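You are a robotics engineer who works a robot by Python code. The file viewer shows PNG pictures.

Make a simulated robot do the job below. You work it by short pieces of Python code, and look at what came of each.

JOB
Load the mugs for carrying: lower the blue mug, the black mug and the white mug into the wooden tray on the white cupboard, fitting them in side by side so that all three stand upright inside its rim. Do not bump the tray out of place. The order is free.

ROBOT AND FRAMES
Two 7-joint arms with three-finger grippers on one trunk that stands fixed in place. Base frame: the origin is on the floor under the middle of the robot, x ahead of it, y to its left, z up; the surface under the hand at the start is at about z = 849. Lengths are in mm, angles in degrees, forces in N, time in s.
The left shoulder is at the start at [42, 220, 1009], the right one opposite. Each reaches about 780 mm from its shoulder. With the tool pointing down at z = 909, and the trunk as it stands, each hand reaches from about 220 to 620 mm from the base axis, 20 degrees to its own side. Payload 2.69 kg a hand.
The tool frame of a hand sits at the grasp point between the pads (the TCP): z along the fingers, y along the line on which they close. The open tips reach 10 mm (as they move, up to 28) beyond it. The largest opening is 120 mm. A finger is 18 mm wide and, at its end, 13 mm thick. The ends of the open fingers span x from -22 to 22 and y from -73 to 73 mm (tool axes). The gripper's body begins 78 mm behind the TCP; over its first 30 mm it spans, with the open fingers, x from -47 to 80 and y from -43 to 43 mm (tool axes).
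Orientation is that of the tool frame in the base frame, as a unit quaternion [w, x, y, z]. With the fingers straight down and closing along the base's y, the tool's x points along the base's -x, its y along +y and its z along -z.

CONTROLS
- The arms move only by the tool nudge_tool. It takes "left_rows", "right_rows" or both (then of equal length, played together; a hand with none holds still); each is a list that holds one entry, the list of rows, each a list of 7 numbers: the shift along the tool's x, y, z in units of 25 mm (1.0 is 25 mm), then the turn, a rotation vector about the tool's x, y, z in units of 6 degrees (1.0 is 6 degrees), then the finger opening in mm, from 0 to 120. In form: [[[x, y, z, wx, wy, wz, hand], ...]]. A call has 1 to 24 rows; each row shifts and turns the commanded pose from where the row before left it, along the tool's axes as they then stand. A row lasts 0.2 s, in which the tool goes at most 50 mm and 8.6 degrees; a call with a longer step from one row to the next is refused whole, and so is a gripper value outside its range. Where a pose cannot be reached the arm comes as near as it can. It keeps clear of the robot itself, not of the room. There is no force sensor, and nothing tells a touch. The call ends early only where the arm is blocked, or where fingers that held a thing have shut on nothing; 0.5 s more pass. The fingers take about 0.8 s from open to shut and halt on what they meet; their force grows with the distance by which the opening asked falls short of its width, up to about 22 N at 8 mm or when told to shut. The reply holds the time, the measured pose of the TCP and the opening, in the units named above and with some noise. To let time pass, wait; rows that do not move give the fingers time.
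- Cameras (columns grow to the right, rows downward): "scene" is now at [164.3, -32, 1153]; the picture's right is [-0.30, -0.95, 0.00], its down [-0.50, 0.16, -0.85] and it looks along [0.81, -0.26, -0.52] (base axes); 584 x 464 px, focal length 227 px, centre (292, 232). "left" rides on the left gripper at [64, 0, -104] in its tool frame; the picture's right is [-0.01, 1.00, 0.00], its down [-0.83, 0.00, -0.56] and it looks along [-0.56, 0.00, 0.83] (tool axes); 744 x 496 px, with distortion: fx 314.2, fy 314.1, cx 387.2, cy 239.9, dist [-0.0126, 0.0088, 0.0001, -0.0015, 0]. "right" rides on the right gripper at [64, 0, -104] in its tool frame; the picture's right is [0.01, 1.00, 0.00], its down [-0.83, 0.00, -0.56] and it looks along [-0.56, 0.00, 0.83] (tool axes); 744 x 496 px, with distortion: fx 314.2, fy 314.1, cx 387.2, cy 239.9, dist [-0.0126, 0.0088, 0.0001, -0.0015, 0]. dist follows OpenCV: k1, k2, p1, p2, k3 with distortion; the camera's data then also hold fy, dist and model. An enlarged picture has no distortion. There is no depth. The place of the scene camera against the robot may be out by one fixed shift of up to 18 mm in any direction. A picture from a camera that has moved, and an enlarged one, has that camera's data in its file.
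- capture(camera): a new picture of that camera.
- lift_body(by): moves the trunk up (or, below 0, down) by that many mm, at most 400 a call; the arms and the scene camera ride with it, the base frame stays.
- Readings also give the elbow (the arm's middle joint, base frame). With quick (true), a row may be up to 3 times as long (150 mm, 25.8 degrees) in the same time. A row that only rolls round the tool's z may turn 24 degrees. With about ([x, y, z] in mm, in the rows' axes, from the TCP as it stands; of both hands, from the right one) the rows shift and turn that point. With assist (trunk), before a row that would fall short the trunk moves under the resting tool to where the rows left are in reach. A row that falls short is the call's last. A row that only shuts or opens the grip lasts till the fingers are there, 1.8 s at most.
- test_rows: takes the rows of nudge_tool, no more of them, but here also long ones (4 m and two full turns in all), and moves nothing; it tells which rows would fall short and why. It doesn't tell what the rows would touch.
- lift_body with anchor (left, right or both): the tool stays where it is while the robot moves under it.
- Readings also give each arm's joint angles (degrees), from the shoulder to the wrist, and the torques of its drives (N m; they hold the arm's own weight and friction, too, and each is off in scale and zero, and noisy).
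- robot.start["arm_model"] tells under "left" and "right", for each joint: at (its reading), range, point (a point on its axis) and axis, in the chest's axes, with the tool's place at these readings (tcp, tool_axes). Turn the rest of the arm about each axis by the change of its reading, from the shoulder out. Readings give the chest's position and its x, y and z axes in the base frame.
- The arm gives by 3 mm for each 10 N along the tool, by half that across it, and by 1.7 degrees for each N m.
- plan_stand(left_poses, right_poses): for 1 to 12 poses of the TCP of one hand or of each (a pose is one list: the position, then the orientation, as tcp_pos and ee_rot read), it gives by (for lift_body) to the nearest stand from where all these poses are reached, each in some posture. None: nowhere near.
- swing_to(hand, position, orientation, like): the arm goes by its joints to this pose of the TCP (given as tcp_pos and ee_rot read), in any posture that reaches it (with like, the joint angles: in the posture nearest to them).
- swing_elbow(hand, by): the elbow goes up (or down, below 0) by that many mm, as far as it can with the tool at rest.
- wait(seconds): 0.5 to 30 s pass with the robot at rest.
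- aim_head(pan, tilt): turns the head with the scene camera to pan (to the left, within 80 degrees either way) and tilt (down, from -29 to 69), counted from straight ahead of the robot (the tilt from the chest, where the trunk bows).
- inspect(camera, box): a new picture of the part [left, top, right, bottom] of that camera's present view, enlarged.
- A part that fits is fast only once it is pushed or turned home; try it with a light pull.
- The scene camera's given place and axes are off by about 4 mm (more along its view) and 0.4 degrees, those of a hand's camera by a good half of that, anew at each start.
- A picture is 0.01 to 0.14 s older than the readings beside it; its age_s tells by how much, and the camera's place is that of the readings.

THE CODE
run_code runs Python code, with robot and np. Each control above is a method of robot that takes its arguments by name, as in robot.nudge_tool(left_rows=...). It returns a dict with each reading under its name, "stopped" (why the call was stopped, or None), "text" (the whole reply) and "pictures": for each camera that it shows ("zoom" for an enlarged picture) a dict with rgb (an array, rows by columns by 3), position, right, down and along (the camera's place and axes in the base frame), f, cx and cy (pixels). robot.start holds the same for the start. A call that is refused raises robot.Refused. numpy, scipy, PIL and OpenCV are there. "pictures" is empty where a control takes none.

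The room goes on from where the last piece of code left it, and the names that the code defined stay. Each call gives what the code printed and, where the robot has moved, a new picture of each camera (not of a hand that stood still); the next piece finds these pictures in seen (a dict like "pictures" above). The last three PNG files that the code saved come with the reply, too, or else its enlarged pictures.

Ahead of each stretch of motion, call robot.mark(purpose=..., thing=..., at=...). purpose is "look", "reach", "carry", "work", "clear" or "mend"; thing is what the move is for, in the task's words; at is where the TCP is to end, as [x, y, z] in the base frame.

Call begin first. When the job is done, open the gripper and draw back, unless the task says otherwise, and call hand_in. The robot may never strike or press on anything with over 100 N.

Request:
begin()

```text
The code runs in /workdir/runs/start0.
time: 0.0
left_tcp_pos: [335.3, 78.1, 1157.6]
left_ee_rot: [0.001, -0.001, 1.0, 0.0]
left_finger_gap: 119.9
left_joint angles: [169.6, 16.3, 79.3, 70.2, -38.5, -113.5, 59.8]
left_joint torques: [10.26, -0.82, 3.28, -3.88, -0.01, -0.04, 0.14]
left_elbow: [199.7, 274.8, 1248.1]
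right_tcp_pos: [354.7, -197.5, 1090.5]
right_ee_rot: [0.0, 0.0, 1.0, -0.001]
right_finger_gap: 120.1
right_joint angles: [169.6, 38.1, 69.9, 90.0, -45.7, -107.8, 50.9]
right_joint torques: [11.96, -2.25, 3.58, -3.07, 0.14, 0.07, -0.01]
right_elbow: [181.2, -380.0, 1211.8]
trunk travel left (down, up): [-376.0, 62.0]
chest position: [23.0, 0.3, 1017.3]
chest axes: [[0.9279, 0.0004, -0.3729], [-0.0004, 1.0, 0.0], [0.3729, 0.0002, 0.9279]]
head pan, tilt: [-17.6, 31.4]
at 0 s; pictures: scene, right, left
```

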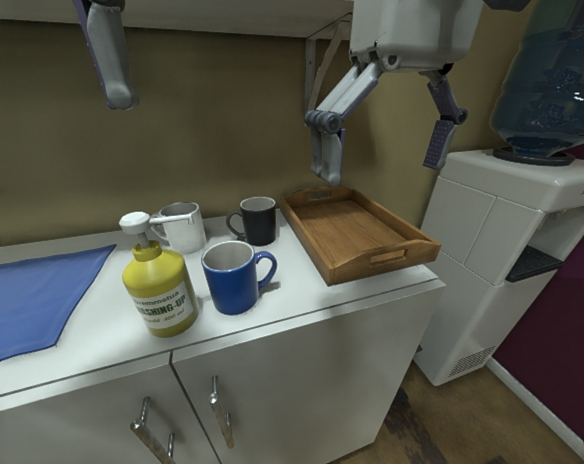

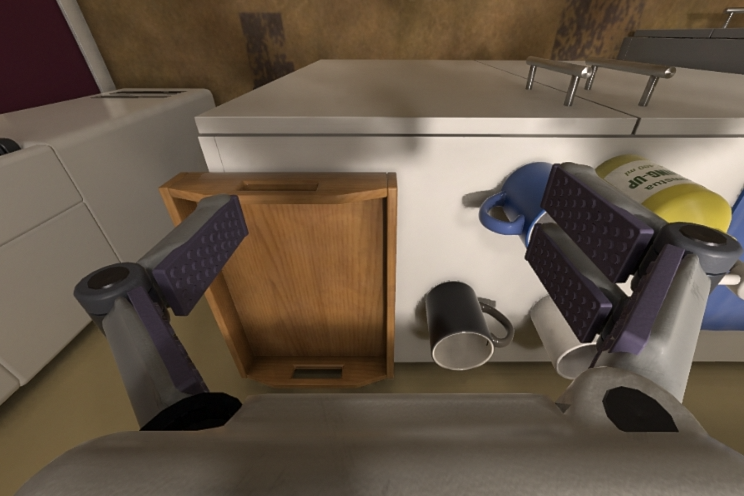

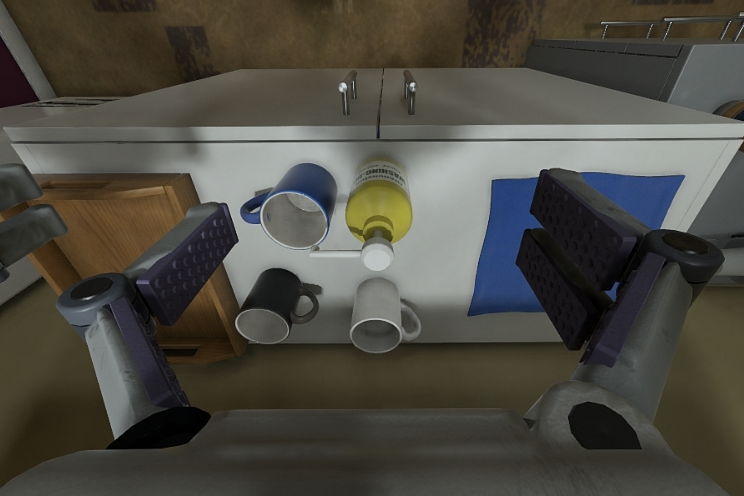

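```python
import pickle, json
from PIL import Image
s=robot.start
print(s.keys())
for k,v in s.items():
    if k not in('pictures','text'): print(k,v)
for c,p in s['pictures'].items():
    print(c,{k:v for k,v in p.items() if k!='rgb'})
z1=robot.inspect(camera='scene',box=[100,170,300,340])['pictures']['zoom']
z2=robot.inspect(camera='scene',box=[265,160,455,310])['pictures']['zoom']
z3=robot.inspect(camera='left',box=[210,140,450,370])['pictures']['zoom']
for z in (z1,z2,z3): print(z['rgb'].shape,{k:v for k,v in z.items() if k!='rgb'})
```

```text
dict_keys(['stopped', 'text', 'time', 'left_tcp_pos', 'left_ee_rot', 'left_finger_gap', 'left_joint angles', 'left_joint torques', 'left_elbow', 'right_tcp_pos', 'right_ee_rot', 'right_finger_gap', 'right_joint angles', 'right_joint torques', 'right_elbow', 'trunk travel left (down, up)', 'chest position', 'chest axes', 'head pan, tilt', 'pictures', 'arm_model'])
stopped None
time 0.0
left_tcp_pos [335.3, 78.1, 1157.6]
left_ee_rot [0.001, -0.001, 1.0, 0.0]
left_finger_gap 119.9
left_joint angles [169.6, 16.3, 79.3, 70.2, -38.5, -113.5, 59.8]
left_joint torques [10.26, -0.82, 3.28, -3.88, -0.01, -0.04, 0.14]
left_elbow [199.7, 274.8, 1248.1]
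right_tcp_pos [354.7, -197.5, 1090.5]
right_ee_rot [0.0, 0.0, 1.0, -0.001]
right_finger_gap 120.1
right_joint angles [169.6, 38.1, 69.9, 90.0, -45.7, -107.8, 50.9]
right_joint torques [11.96, -2.25, 3.58, -3.07, 0.14, 0.07, -0.01]
right_elbow [181.2, -380.0, 1211.8]
trunk travel left (down, up) [-376.0, 62.0]
chest position [23.0, 0.3, 1017.3]
chest axes [[0.9279, 0.0004, -0.3729], [-0.0004, 1.0, 0.0], [0.3729, 0.0002, 0.9279]]
head pan, tilt [-17.6, 31.4]
arm_model {'left': {'at': [169.6, 16.33, 79.25, 70.22, -38.47, -113.54, 59.84], 'range': [[-66.0, 170.0], [-23.0, 147.0], [-147.0, 147.0], [2.0, 144.0], [-164.0, 164.0], [-115.0, 115.0], [-172.0, 172.0]], 'point': [[20.0, 154.2, 0.0], [20.0, 220.2, 0.0], [35.1, 244.8, 82.5], [77.1, 275.4, 281.6], [103.4, 223.8, 351.2], [154.2, 79.0, 450.5], [174.8, 79.0, 399.5]], 'axis': [[0.0, -1.0, 0.0], [-0.9836, 0.0, 0.1806], [-0.1733, -0.2811, -0.9439], [0.9568, 0.179, -0.229], [-0.2782, 0.792, -0.5434], [-0.8015, -0.5032, -0.3231], [-0.3742, 0.0006, 0.9274]], 'slides': [False, False, False, False, False, False, False], 'tcp': [236.7, 78.9, 246.1], 'tool_axes': [[-0.9274, -0.0009, -0.3742], [-0.0006, 1.0, -0.0009], [0.3742, -0.0006, -0.9274]]}, 'right': {'at': [169.6, 38.14, 69.85, 90.02, -45.7, -107.8, 50.86], 'range': [[-66.0, 170.0], [-23.0, 147.0], [-147.0, 147.0], [2.0, 144.0], [-164.0, 164.0], [-115.0, 115.0], [-172.0, 172.0]], 'point': [[20.0, -154.2, 0.0], [20.0, -220.2, 0.0], [32.4, -274.2, 67.6], [73.9, -379.2, 239.7], [116.1, -333.1, 305.2], [197.1, -198.1, 398.0], [217.6, -198.1, 347.0]], 'axis': [[0.0, -1.0, 0.0], [0.9836, 0.0, -0.1806], [0.142, -0.6175, 0.7736], [-0.885, 0.2709, 0.3787], [0.4434, 0.7387, 0.5077], [0.7199, -0.631, 0.2893], [0.373, 0.0001, -0.9279]], 'slides': [False, False, False, False, False, False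, False], 'tcp': [279.3, -198.1, 193.5], 'tool_axes': [[-0.9279, -0.0004, -0.373], [-0.0004, 1.0, 0.0], [0.373, 0.0001, -0.9279]]}}
scene {'position': array([ 164.3,  -32. , 1153. ]), 'right': array([-0.3015, -0.9535,  0.    ]), 'down': array([-0.4974,  0.1573, -0.8532]), 'along': array([ 0.8135, -0.2572, -0.5217]), 'f': 227.1, 'cx': 292.0, 'cy': 232.0, 'age_s': 0.072}
right {'position': array([ 290.6, -197.6, 1194.1]), 'right': array([-5.7e-03,  1.0e+00, -1.0e-04]), 'down': array([0.8314, 0.0048, 0.5557]), 'along': array([ 0.5556,  0.0031, -0.8314]), 'f': 314.2, 'cx': 387.2, 'cy': 239.9, 'fy': 314.1, 'dist': array([-0.0126,  0.0088,  0.0001, -0.0015,  0.    ]), 'model': 'radial', 'age_s': 0.074}
left {'position': array([ 271.9,   80.5, 1258.1]), 'right': array([2.6e-03, 1.0e+00, 2.0e-04]), 'down': array([ 0.8301, -0.0023,  0.5576]), 'along': array([ 0.5576, -0.0013, -0.8301]), 'f': 314.2, 'cx': 387.2, 'cy': 239.9, 'fy': 314.1, 'dist': array([-0.0126,  0.0088,  0.0001, -0.0015,  0.    ]), 'model': 'radial', 'age_s': 0.076}
(464, 584, 3) {'position': array([ 164.3,  -32. , 1153. ]), 'right': array([-0.3015, -0.9535,  0.    ]), 'down': array([-0.4974,  0.1573, -0.8532]), 'along': array([ 0.8135, -0.2572, -0.5217]), 'f': 619.7, 'cx': 543.1, 'cy': 169.2, 'age_s': 0.072}
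(464, 584, 3) {'position': array([ 164.3,  -32. , 1153. ]), 'right': array([-0.3015, -0.9535,  0.    ]), 'down': array([-0.4974,  0.1573, -0.8532]), 'along': array([ 0.8135, -0.2572, -0.5217]), 'f': 697.9, 'cx': 83.0, 'cy': 222.8, 'age_s': 0.072}
(500, 744, 3) {'position': array([ 271.9,   80.5, 1258.1]), 'right': array([2.6e-03, 1.0e+00, 2.0e-04]), 'down': array([ 0.8301, -0.0023,  0.5576]), 'along': array([ 0.5576, -0.0013, -0.8301]), 'f': 681.2, 'cx': 495.8, 'cy': 217.2, 'age_s': 0.076}
at 0 s; pictures: 002_zoom.png, 003_zoom.png, 004_zoom.png
```

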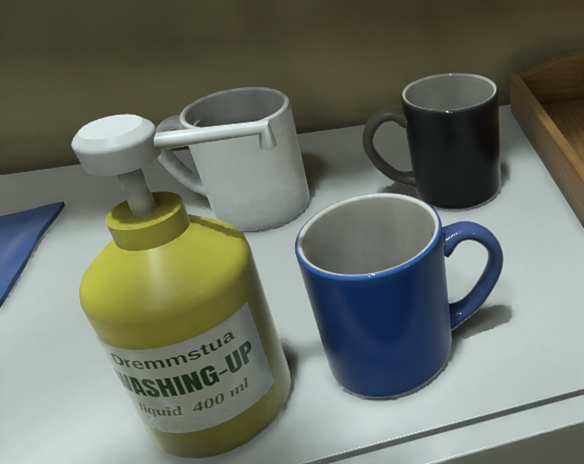

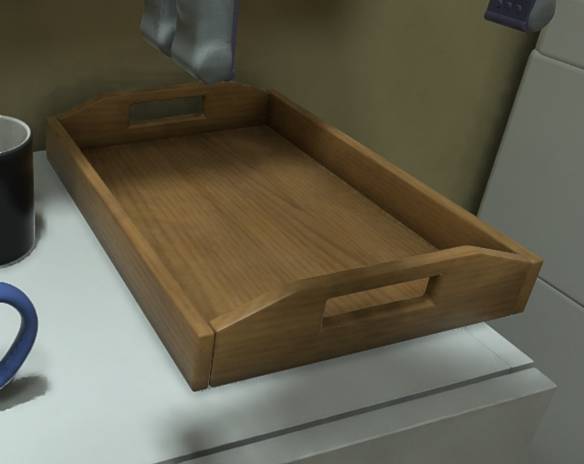

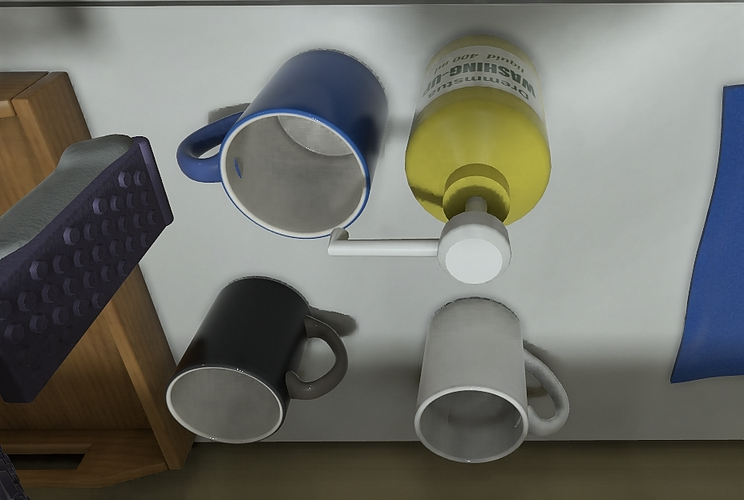

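```python
import cv2
from scipy.spatial.transform import Rotation as R
from scipy.optimize import least_squares
P={}
def zoom(cam,box,name):
    z=robot.inspect(camera=cam,box=box)['pictures']['zoom']; P[name]=z
    return z
def save(z,name,sc=2,grid=False):
    im=Image.fromarray(z['rgb'] if isinstance(z,dict) else z)
    im=im.resize((im.width*sc,im.height*sc),Image.BICUBIC); im.save(name+'.png')
def ray(p,u,v):
    fy=p.get('fy',p['f'])
    if 'dist' in p and p['dist'] is not None:
        K=np.array([[p['f'],0,p['cx']],[0,fy,p['cy']],[0,0,1.]])
        x,y=cv2.undistortPoints(np.array([[[u,v]]],float),K,np.array(p['dist'],float))[0,0]
    else:
        x=(u-p['cx'])/p['f']; y=(v-p['cy'])/fy
    d=np.array(p['along'])+x*np.array(p['right'])+y*np.array(p['down'])
    return np.array(p['position'],float),d/np.linalg.norm(d)
def onz(p,u,v,z):
    o,d=ray(p,u,v); return o+d*(z-o[2])/d[2]
def proj(p,X):
    X=np.atleast_2d(X)-np.array(p['position'])
    x=X@np.array(p['right']); y=X@np.array(p['down']); z=X@np.array(p['along'])
    x=x/z;y=y/z
    if 'dist' in p and p['dist'] is not None:
        k1,k2,p1,p2,k3=p['dist']; r2=x*x+y*y; k=1+k1*r2+k2*r2*r2+k3*r2**3
        x,y=x*k+2*p1*x*y+p2*(r2+2*x*x), y*k+p1*(r2+2*y*y)+2*p2*x*y
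    return np.c_[p['cx']+p['f']*x,p['cy']+p.get('fy',p['f'])*y]
def tri(*obs):
    A=np.zeros((3,3));b=np.zeros(3);rs=[]
    for p,u,v in obs:
        o,d=ray(p,u,v); M=np.eye(3)-np.outer(d,d);A+=M;b+=M@o;rs.append((o,M))
    X=np.linalg.solve(A,b)
    return X.round(1),[round(float(np.linalg.norm(M@(X-o))),1) for o,M in rs]
P['s']=s['pictures']['scene'];P['l']=s['pictures']['left'];P['r']=s['pictures']['right']
P['z1']=z1;P['z2']=z2;P['z3']=z3
zoom('right',[150,150,430,400],'r_tray')
zoom('right',[410,140,650,390],'r_mugs')
zoom('scene',[0,0,400,240],'s_shelf')
for n in('r_tray','r_mugs','s_shelf'): save(P[n],n)
```

```text
at 0 s; pictures: r_tray.png, r_mugs.png, s_shelf.png
```

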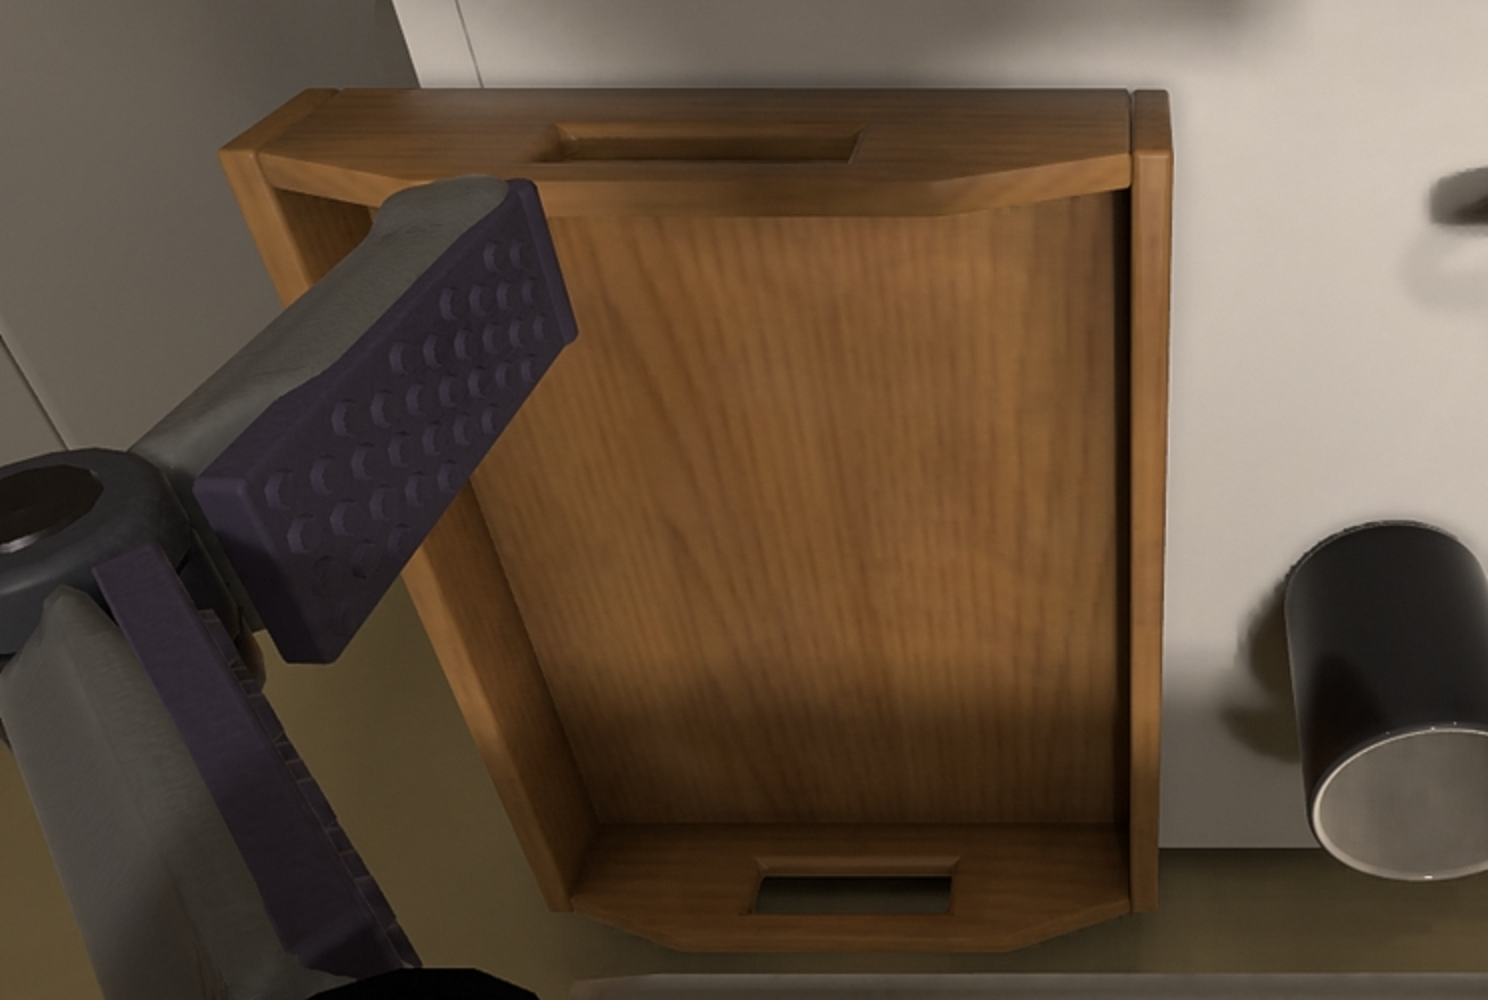

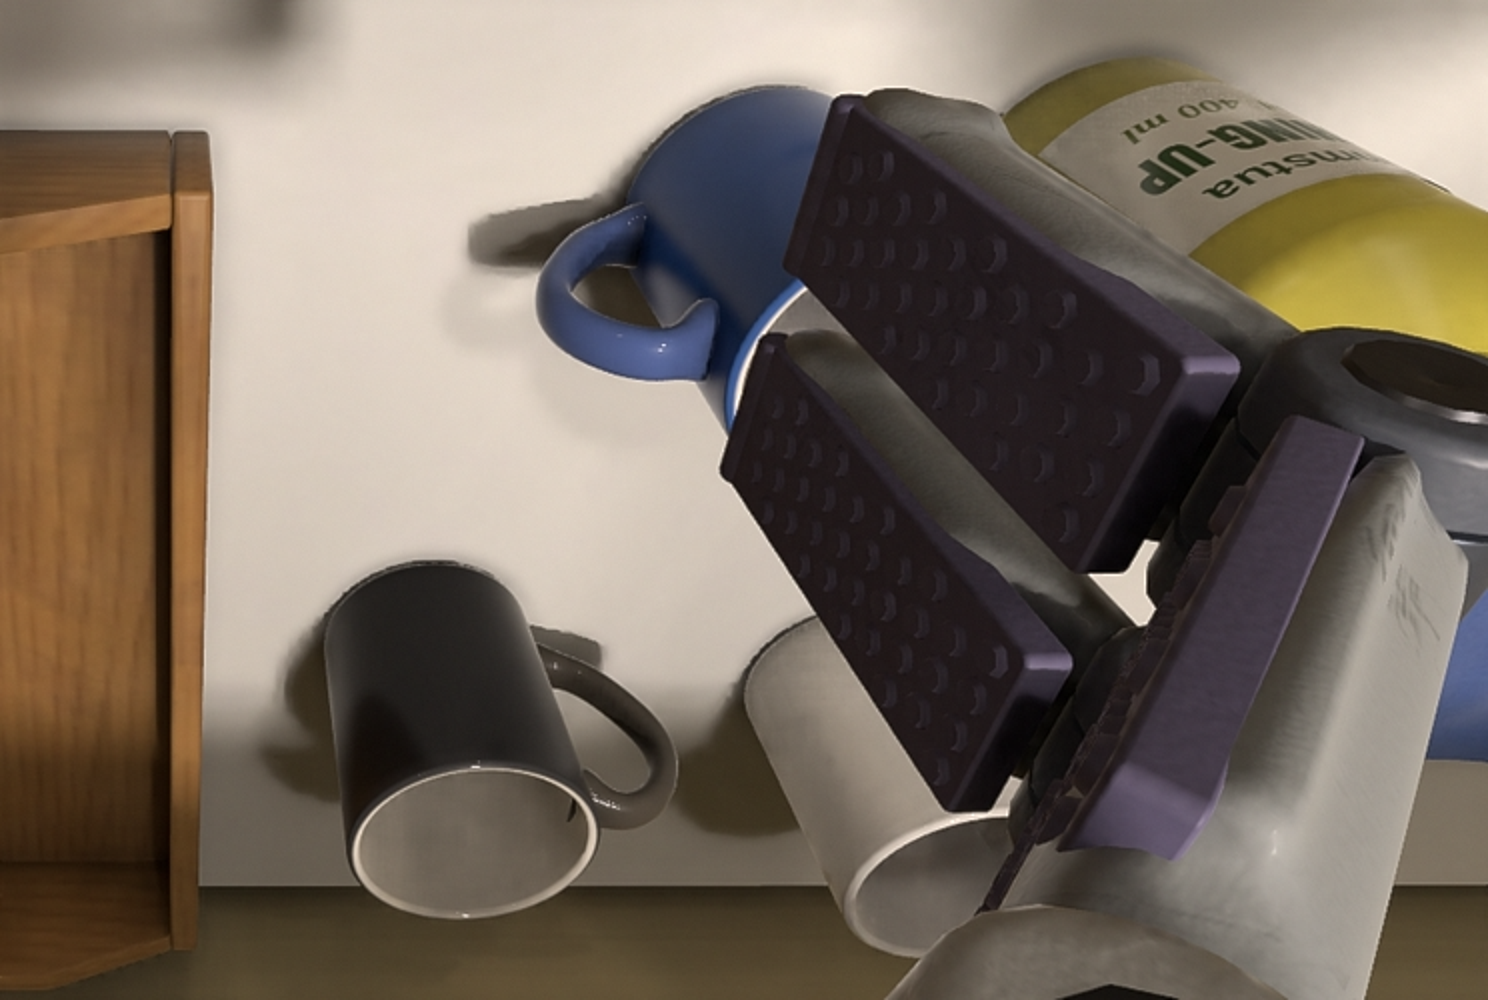

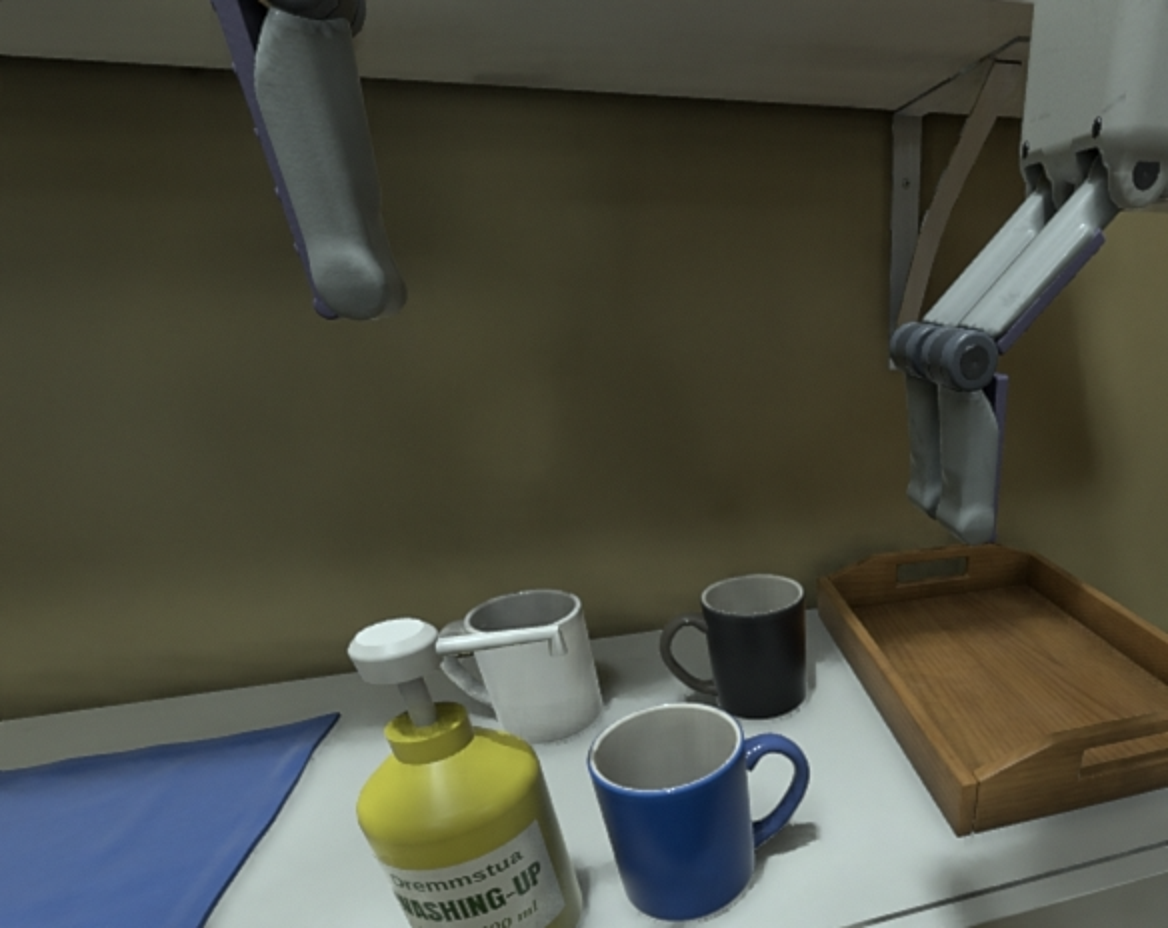

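```python
h=lambda n,u,v:(P[n],u/2-.25,v/2-.25)
o=lambda n,u,v:(P[n],u,v)
print('tray near-left bottom',tri(o('z2',193,390),h('r_tray',1168,91),o('z3',66,72)),tri(h('r_tray',1168,91),o('z3',66,72)))
print('tray near-left top',tri(o('z2',198,337),h('r_tray',1172,153),o('z3',22,98)))
print('tray near-right top',tri(o('z2',543,261),h('r_tray',219,152)))
print('tray near-right bottom',tri(o('z2',523,312),h('r_tray',307,89)))
print('tray far-left top',tri(o('z2',47,118),h('r_tray',1158,910),o('z3',183,469)),tri(h('r_tray',1158,910),o('z3',183,469)))
print('tray far-right inner floor',tri(o('z2',267,124),h('r_tray',597,823)))
print('tray far-right inner top',tri(o('z2',268,92),h('r_tray',573,897)))
print('near handle top',tri(o('z2',306,281),h('r_tray',945,214)))
for nm,uv in dict(nl=(1168,91),nr=(307,89),back=(1200,848)).items(): print(nm,onz(*h('r_tray',*uv),849))
print('pump top',tri(o('z1',112,131),o('z3',473,260)))
print('spout tip',tri(o('z1',268,125),o('z3',330,248)))
print('blue',tri(o('z1',369,236),o('z3',295,174)))
print('black',tri(o('z1',450,93),o('z3',225,405),h('r_mugs',474,842)),tri(o('z3',225,405),h('r_mugs',474,842)))
print('white',tri(o('z1',235,108),o('z3',471,424)))
zoom('left',[230,150,350,260],'l_blue')
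zoom('left',[225,260,335,350],'l_black')
zoom('left',[330,270,440,360],'l_white')
for n in('l_blue','l_black','l_white'): save(P[n],n)
```

```text
tray near-left bottom (array([ 429.2, -185.7,  855.1]), [2.0, 4.0, 3.5]) (array([ 428.8, -186.6,  855.5]), [3.6, 3.6])
tray near-left top (array([ 427.8, -185.6,  898.3]), [3.5, 3.2, 3.9])
tray near-right top (array([ 428.4, -430.4,  896. ]), [2.3, 2.3])
tray near-right bottom (array([ 427.7, -430.3,  854.5]), [2.2, 2.2])
tray far-left top (array([ 769.6, -186. ,  891.8]), [2.4, 3.5, 5.4]) (array([ 767. , -184.8,  894.9]), [4.3, 4.3])
tray far-right inner floor (array([ 758.7, -425.1,  856.1]), [0.9, 0.9])
tray far-right inner top (array([ 759.8, -422.3,  891.1]), [1.7, 1.7])
near handle top (array([ 427.1, -242.9,  924.3]), [2.1, 2.1])
nl [ 427.43876346 -186.4533255   849.        ]
nr [ 428.259945   -435.56730203  849.        ]
back [ 783.66612747 -164.42555978  849.        ]
pump top (array([ 446.2,   72.1, 1028.8]), [2.0, 2.0])
spout tip (array([ 444.3,   10.6, 1022.9]), [1.8, 1.8])
blue (array([452.7, -24.4, 945.2]), [2.2, 2.2])
black (array([ 628.9, -100.5,  944.5]), [2.2, 5.0, 3.0]) (array([ 627.1, -101. ,  947. ]), [3.9, 3.9])
white (array([657.3,  64. , 941.5]), [2.4, 2.4])
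at 0 s; pictures: l_blue.png, l_black.png, l_white.png
```

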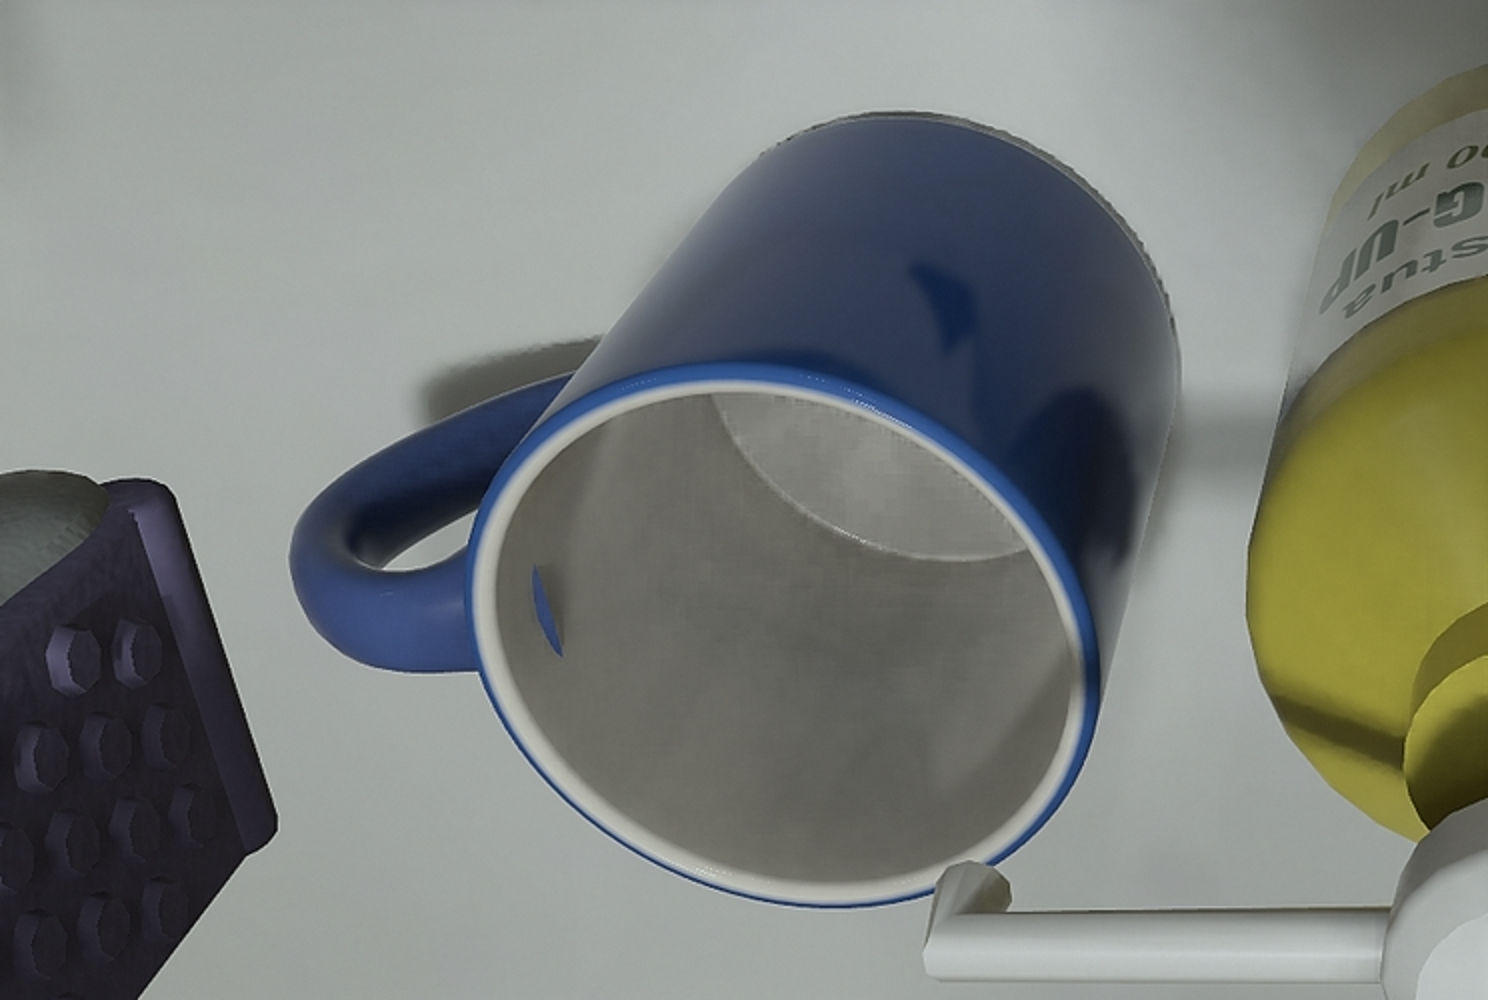

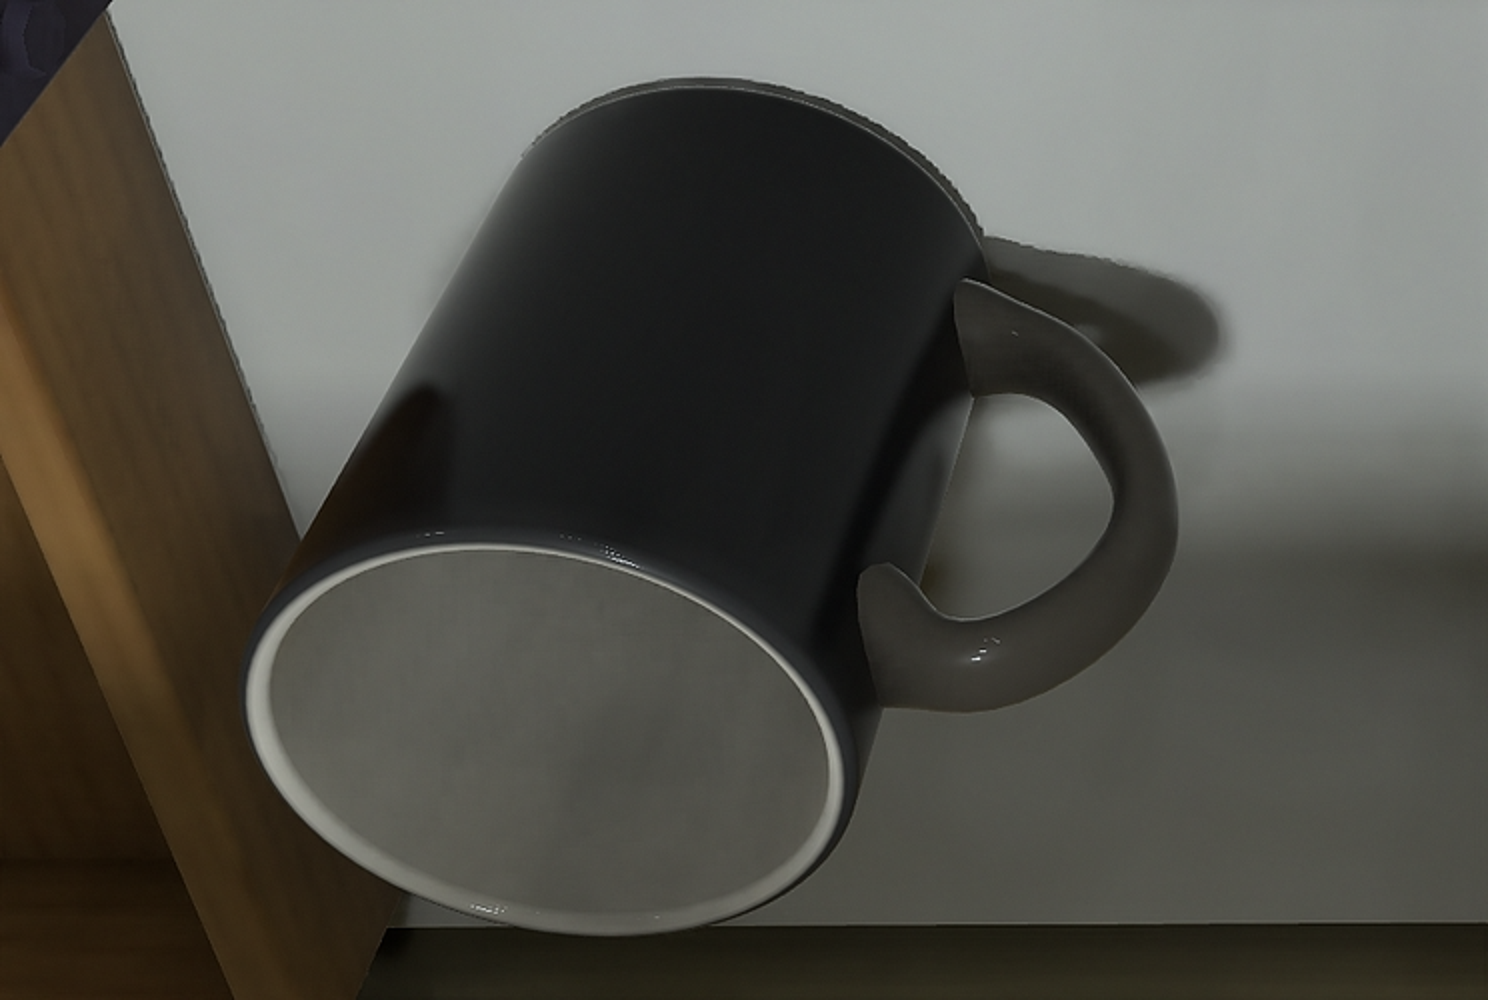

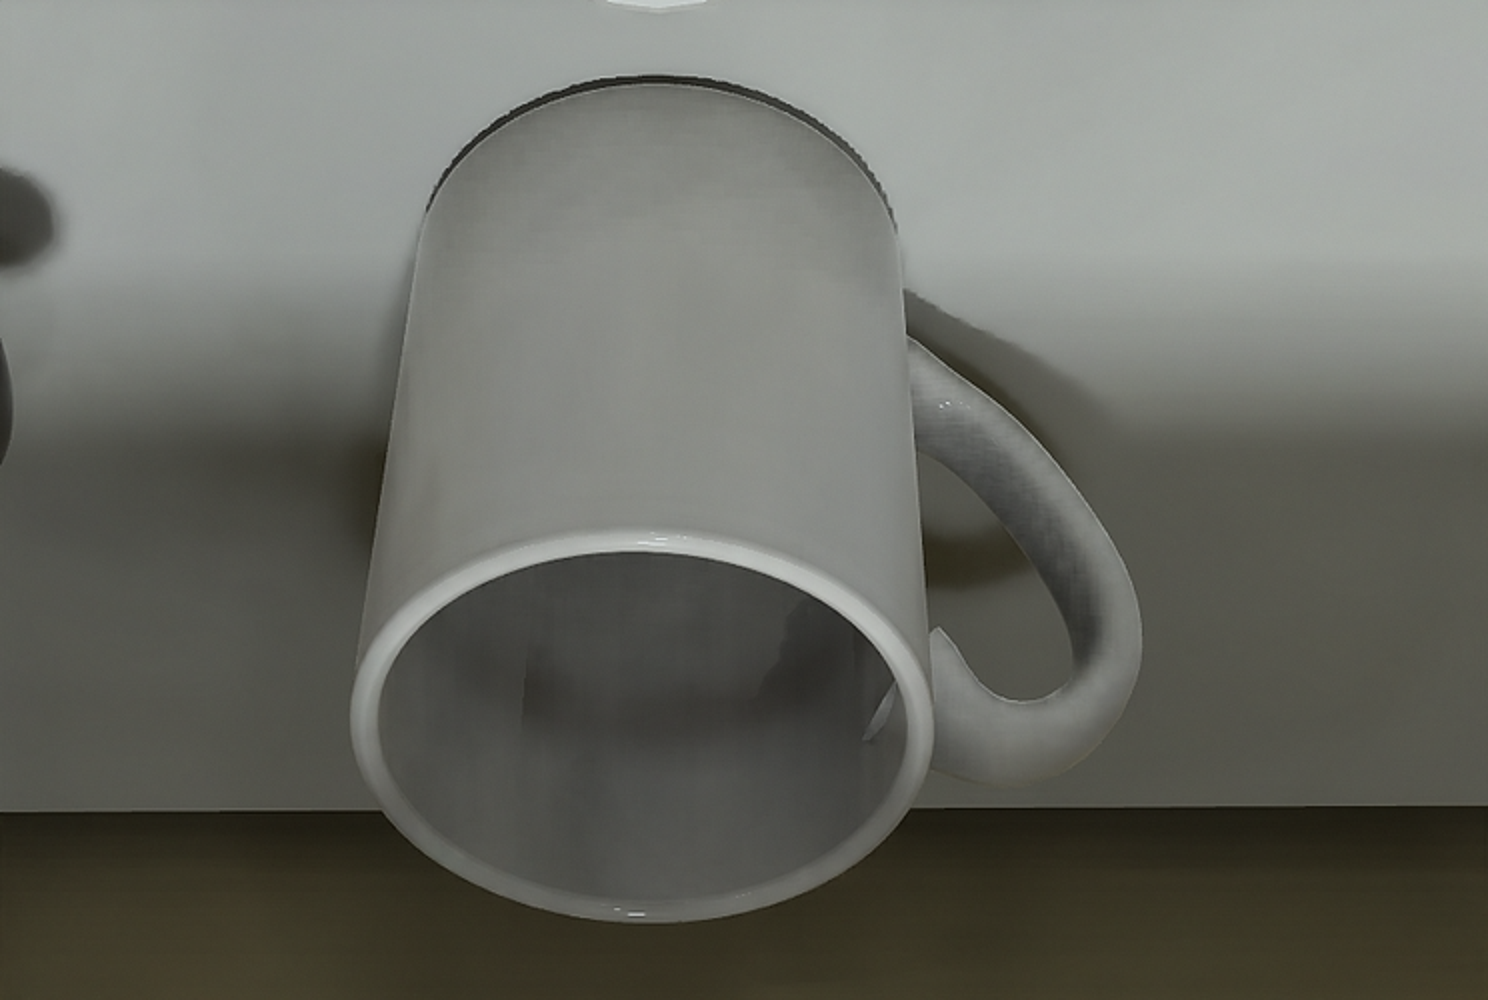

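```python
camof={'s':'s','z1':'s','z2':'s','s_shelf':'s','l':'l','z3':'l','l_blue':'l','l_black':'l','l_white':'l','r':'r','r_tray':'r','r_mugs':'r'}
def corr(p,c):
    q=dict(p); Rm=R.from_rotvec(np.radians(c[3:6])).as_matrix()
    q['position']=np.array(p['position'])+c[:3]
    for k in('right','down','along'): q[k]=Rm@np.array(p[k])
    return q
H=lambda n,pts:[(n,u/2-.25,v/2-.25) for u,v in pts]
O=lambda n,pts:[(n,u,v) for u,v in pts]
rim={'blue':H('l_blue',[(466,590),(500,730),(600,835),(720,892),(830,908),(1040,826),(1098,700),(1060,545),(950,430),(740,364),(600,392),(510,465)])+O('z1',[(295,247),(443,225),(372,193),(320,210),(420,200)])+H('r_mugs',[(728,390),(750,325),(795,283)]),
'black':H('l_black',[(240,700),(290,810),(440,905),(610,936),(760,908),(858,770),(790,630),(640,552),(480,530),(320,565)])+H('r_mugs',[(347,850),(390,904),(465,919),(560,893),(602,830),(560,778),(475,762),(390,788)])+O('z1',[(402,96),(497,90),(450,73)]),
'white':H('l_white',[(350,720),(400,835),(520,905),(640,923),(780,897),(890,825),(935,725),(870,600),(650,528),(440,590)])+O('z1',[(180,115),(290,100),(240,86)])+H('r_mugs',[(844,905),(870,945),(920,956),(880,842),(940,815)])}
base={'blue':H('l_blue',[(770,152),(830,124),(900,116),(1000,138),(1100,203),(1160,295)])+O('z1',[(355,392),(385,397),(420,387),(443,367)])+H('r_mugs',[(640,170),(700,108),(770,88),(820,94)]),
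'black':H('l_black',[(540,142),(610,100),(700,86),(800,100),(900,152),(965,220)])+H('r_mugs',[(335,605),(380,574),(440,565),(490,576)])+O('z1',[(440,206),(465,208),(490,201)]),
'white':H('l_white',[(435,197),(500,125),(570,94),(650,83),(750,98),(830,142),(885,212)])+O('z1',[(250,231),(280,226),(302,213)])}
pts=[ (O('z2',[(193,390)])+H('r_tray',[(1168,91)])+O('z3',[(66,72)]),0),
 (O('z2',[(198,337)])+H('r_tray',[(1172,153)])+O('z3',[(22,98)]),1),
 (O('z2',[(543,261)])+H('r_tray',[(219,152)]),1),
 (O('z2',[(523,312)])+H('r_tray',[(307,89)]),0),
 (O('z2',[(47,118)])+H('r_tray',[(1158,910)])+O('z3',[(183,469)]),1),
 (O('z2',[(267,124)])+H('r_tray',[(597,823)]),None),
 (O('z2',[(268,92)])+H('r_tray',[(573,897)]),1),
 (O('z2',[(306,281)])+H('r_tray',[(945,214)]),None),
 (O('z1',[(112,131)])+O('z3',[(473,260)]),None),
 (O('z1',[(268,125)])+O('z3',[(330,248)]),None),
 (O('z2',[(323,329)])+H('r_tray',[(865,128)]),None),
 (O('z2',[(441,275)])+H('r_tray',[(527,161)]),None)]
names=['blue','black','white']
def unpack(x):
    C={k:x[6*i:6*i+6] for i,k in enumerate('slr')}
    zt,zr=x[18:20]; M={n:x[20+5*i:25+5*i] for i,n in enumerate(names)}; X=x[35:].reshape(-1,3)
    return C,zt,zr,M,X
def res(x):
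    C,zt,zr,M,X=unpack(x); Q={n:corr(P[n],C[c]) for n,c in camof.items()}; r=[]
    r+=list(C['s'][:3]/8)+list(C['s'][3:]/.4)
    for k in 'lr': r+=list(C[k][:3]/2)+list(C[k][3:]/.25)
    r.append((zt-849)/1.5)
    for n in names:
        cx,cy,top,rr,rb=M[n]
        for pn,u,v in rim[n]: r.append((np.linalg.norm(onz(Q[pn],u,v,top)[:2]-[cx,cy])-rr)/(1.5 if camof[pn]=='s' else .7))
        for pn,u,v in base[n]: r.append((np.linalg.norm(onz(Q[pn],u,v,zt+2)[:2]-[cx,cy])-rb)/(1.5 if camof[pn]=='s' else .7))
        r.append((rr-rb-.5)/1.5)
    for (ob,k),Xi in zip(pts,X):
        for pn,u,v in ob:
            o_,d=ray(Q[pn],u,v); r+=list(np.cross(Xi-o_,d)/1.0)
        if k==0: r.append((Xi[2]-zt-.5)/.5)
        if k==1: r.append((Xi[2]-zr)/.5)
    return np.array(r)
x0=np.r_[np.zeros(18),849,894,452,-24,945,40,40,628,-100,944,40,40,657,64,941,40,40,np.concatenate([tri(*[(P[n],u,v) for n,u,v in ob])[0] for ob,k in pts])]
sol=least_squares(res,x0,loss='soft_l1')
C,zt,zr,M,X=unpack(sol.x)
np.set_printoptions(precision=2,suppress=True,linewidth=160)
print(C,zt,zr,M,X,sep='\n'); print(np.sqrt(np.mean(sol.fun**2)),np.abs(sol.fun).max())
Q={n:corr(P[n],C[c]) for n,c in camof.items()}
print('wall',onz(Q['l_white'],100,405,zt),onz(Q['l_white'],700,403,zt))
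```

```text
{'s': array([-5.28, -2.32, -0.2 ,  0.25, -0.25,  0.12]), 'l': array([-1.24,  1.11, -1.42,  0.14,  0.42, -0.02]), 'r': array([ 1.78, -0.91, -0.29,  0.27, -0.06, -0.13])}
849.9792141726584
892.6958407713628
{'blue': array([451.63, -24.6 , 944.5 ,  39.57,  36.91]), 'black': array([ 629.62, -100.83,  943.3 ,   39.63,   37.5 ]), 'white': array([650.83,  64.16, 943.36,  39.89,  37.32])}
[[ 429.25 -186.31  850.58]
 [ 428.69 -186.48  892.84]
 [ 429.26 -433.22  892.69]
 [ 428.85 -433.27  850.49]
 [ 765.18 -184.96  892.56]
 [ 756.66 -424.61  856.94]
 [ 756.24 -421.14  892.69]
 [ 422.79 -242.08  926.01]
 [ 442.17   72.63 1028.97]
 [ 441.05   11.24 1022.21]
 [ 428.1  -268.65  878.56]
 [ 428.97 -350.46  899.51]]
0.8743828829162745 6.213778306740068
wall [784.29 -20.3  849.98] [784.56 194.41 849.98]
at 0 s; pictures: none, as the robot has not moved
```

```python
def onx(p,u,v,x):
    o_,d=ray(p,u,v); return o_+d*(x-o_[0])/d[0]
for uv in [(0,56),(400,80),(890,110),(893,368)]: print(onx(Q['s_shelf'],uv[0]/2,uv[1]/2,788))
zs=onx(Q['s_shelf'],200,40,788)[2]
for uv in [(0,0),(500,0),(1000,0),(1020,38)]: print(onz(Q['s_shelf'],uv[0]/2,uv[1]/2,zs))
zoom('scene',[260,0,400,110],'s_br'); camof['s_br']='s'
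zoom('scene',[290,0,584,230],'s_grip'); camof['s_grip']='s'
for n in('s_br','s_grip'):
    save((255*(P[n]['rgb']/255.)**.6).astype(np.uint8),n)
```

```text
[ 788.    277.03 1261.97]
[ 788.     74.69 1262.05]
[ 788.   -262.76 1261.82]
[ 788.   -270.31 1078.95]
[ 675.23  210.87 1262.05]
[ 612.16   -6.52 1262.05]
[ 547.59 -229.06 1262.05]
[ 597.06 -267.66 1262.05]
at 0 s; pictures: s_br.png, s_grip.png
```

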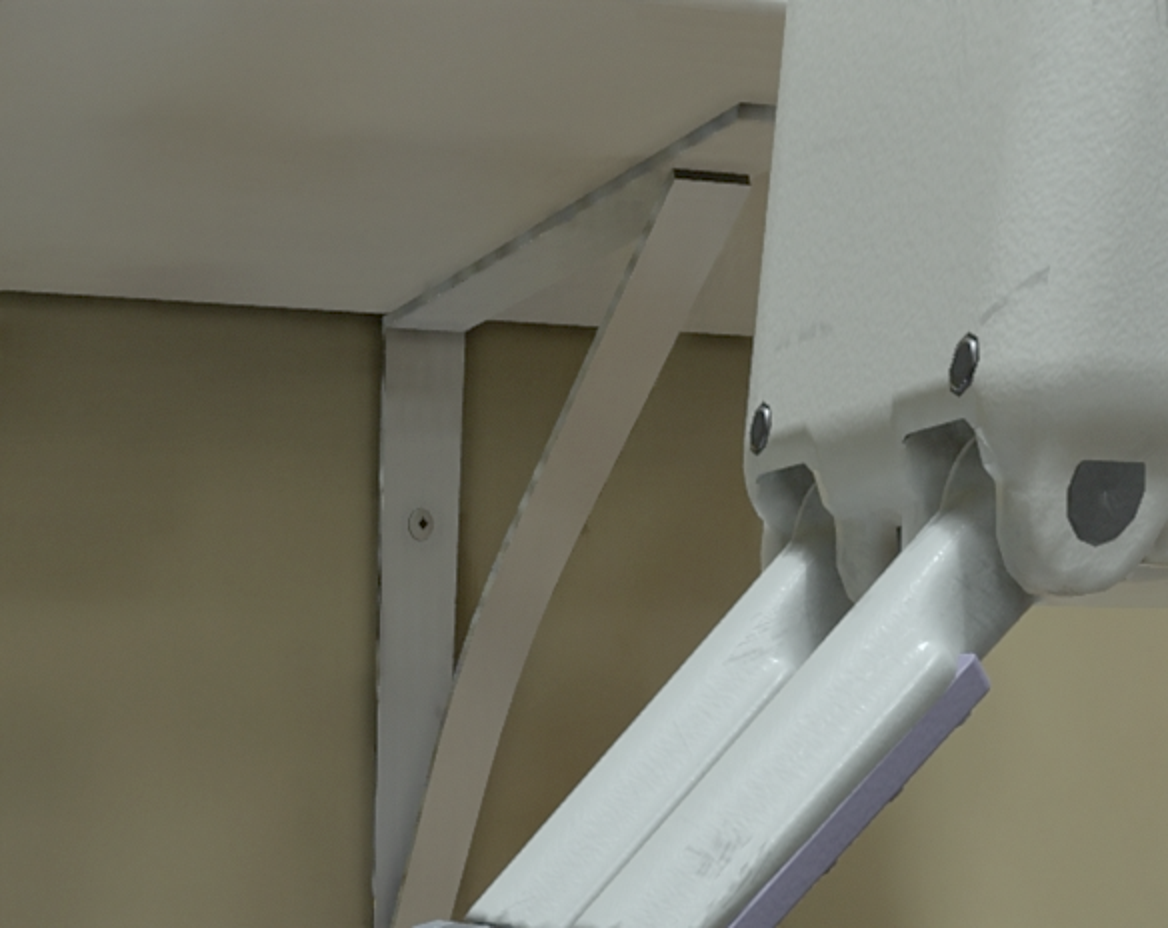

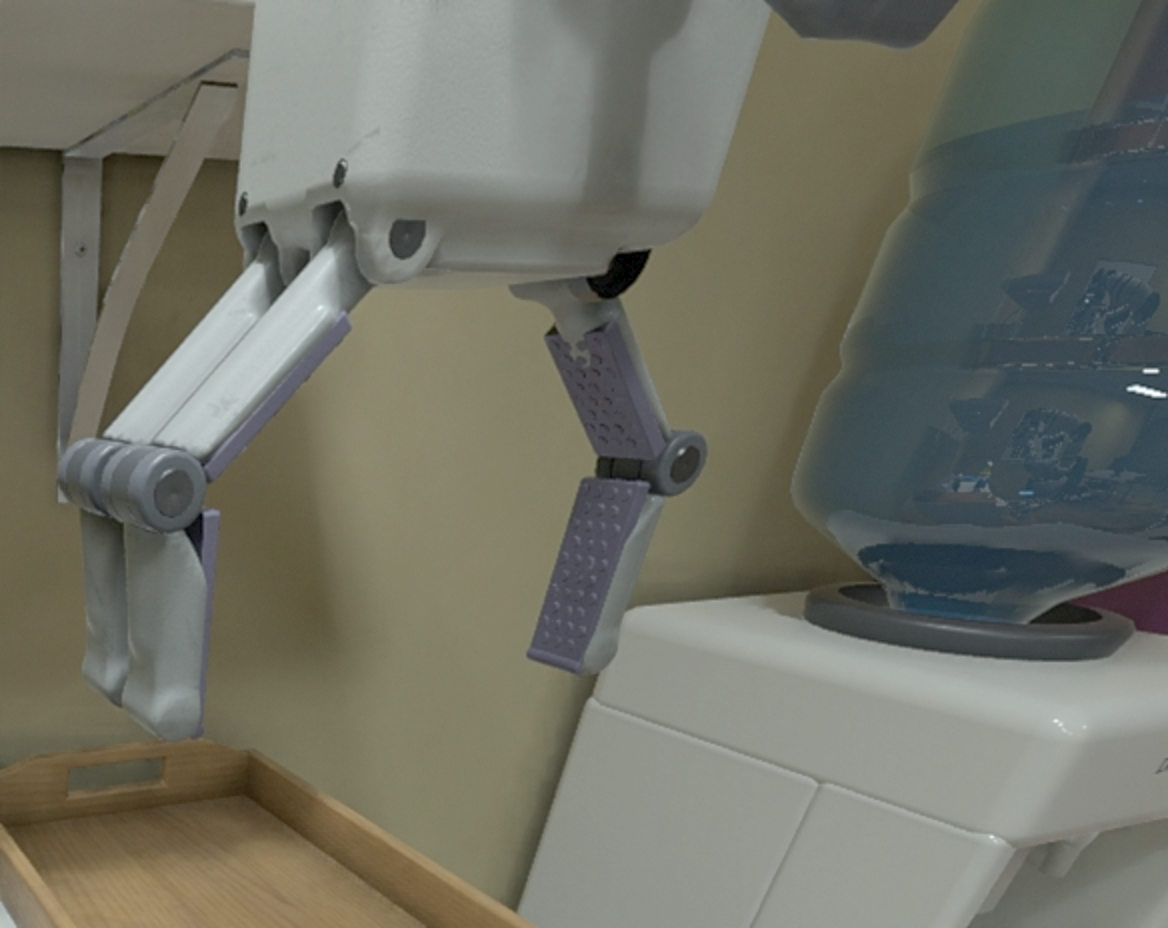

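```python
Q={n:corr(P[n],C[c]) for n,c in camof.items()}
hl={'blue':H('l_blue',[(460,615),(400,620),(340,595),(322,550),(360,500),(440,455),(520,425)])+H('r_mugs',[(700,345),(650,352),(590,335),(555,295),(580,250),(630,232)])+O('z1',[(450,238),(470,230),(492,245),(492,275),(475,302),(455,318)]),
'black':H('l_black',[(890,650),(970,665),(1060,635),(1130,560),(1145,490),(1100,400),(1030,350)])+H('r_mugs',[(600,805),(635,808),(665,765),(640,715),(590,680),(560,668)])+O('z1',[(400,119),(382,117),(368,138),(378,163),(400,177)]),
'white':H('l_white',[(960,720),(1020,742),(1085,710),(1105,630),(1060,520),(990,440),(930,400)])+O('z1',[(172,125),(163,150),(178,172),(198,187)])}
def rr(x,n):
    az,rc,zc,a,b=x; c=M[n][:2]; e=np.array([np.cos(np.radians(az)),np.sin(np.radians(az)),0])
    t=np.linspace(-2.2,2.2,500); Xc=np.r_[c,0]+np.outer(rc+a*np.cos(t),e)+np.outer(zc+b*np.sin(t),[0,0,1])
    r=[]
    for pn,u,v in hl[n]:
        o_,d=ray(Q[pn],u,v); r.append(np.linalg.norm(np.cross(Xc-o_,d),axis=1).min())
    return r
f=least_squares(lambda x:np.concatenate([rr([x[i],*x[3:]],n) for i,n in enumerate(names)]),[-95,85,55,45,900,27,30],diff_step=1e-3)
print(f.x,np.abs(f.fun).max()); HA=dict(zip(names,f.x[:3]))
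def circ(c,z,r,n=90):
    t=np.linspace(0,2*np.pi,n); return np.c_[c[0]+r*np.cos(t),c[1]+r*np.sin(t),np.full(n,z)]
def overlay(p,curves,name,sc=2,g=.8):
    im=cv2.resize((255*(p['rgb']/255.)**g).astype(np.uint8),None,fx=sc,fy=sc,interpolation=cv2.INTER_CUBIC)
    for cv in curves:
        uv=(proj(p,cv)+.25)*sc
        cv2.polylines(im,[np.clip(uv*8,-1e5,1e5).astype(np.int32)],False,(255,0,0),1,cv2.LINE_AA,3)
    Image.fromarray(im).save(name+'.png')
def mugcurves(c,z0,az):
    e=np.array([np.cos(np.radians(az)),np.sin(np.radians(az)),0]); t=np.linspace(-1.8,1.8,40)
    return [circ(c,z0+94,39.7),circ(c,z0+2,37.3),np.r_[c[:2],0]+np.outer(f.x[3]+f.x[5]*np.cos(t),e)+np.outer(z0+f.x[4]-850+f.x[6]*np.sin(t),[0,0,1])]
cs=sum([mugcurves(M[n][:2],850,HA[n]) for n in names],[])+[circ([442,72.6],z,41) for z in(853,950)]
overlay(Q['z1'],cs,'o1');overlay(Q['z3'],cs,'o2')
print('cooler corner',tri((Q['s'],449,153),(Q['r'],50,146)))
```

```text
[-87.22  89.96  70.62  48.53 899.91  22.55  30.5 ] 4.410809487048318
cooler corner (array([ 327.6, -268.6, 1109.1]), [18.0, 18.0])
at 0 s; pictures: o1.png, o2.png
```

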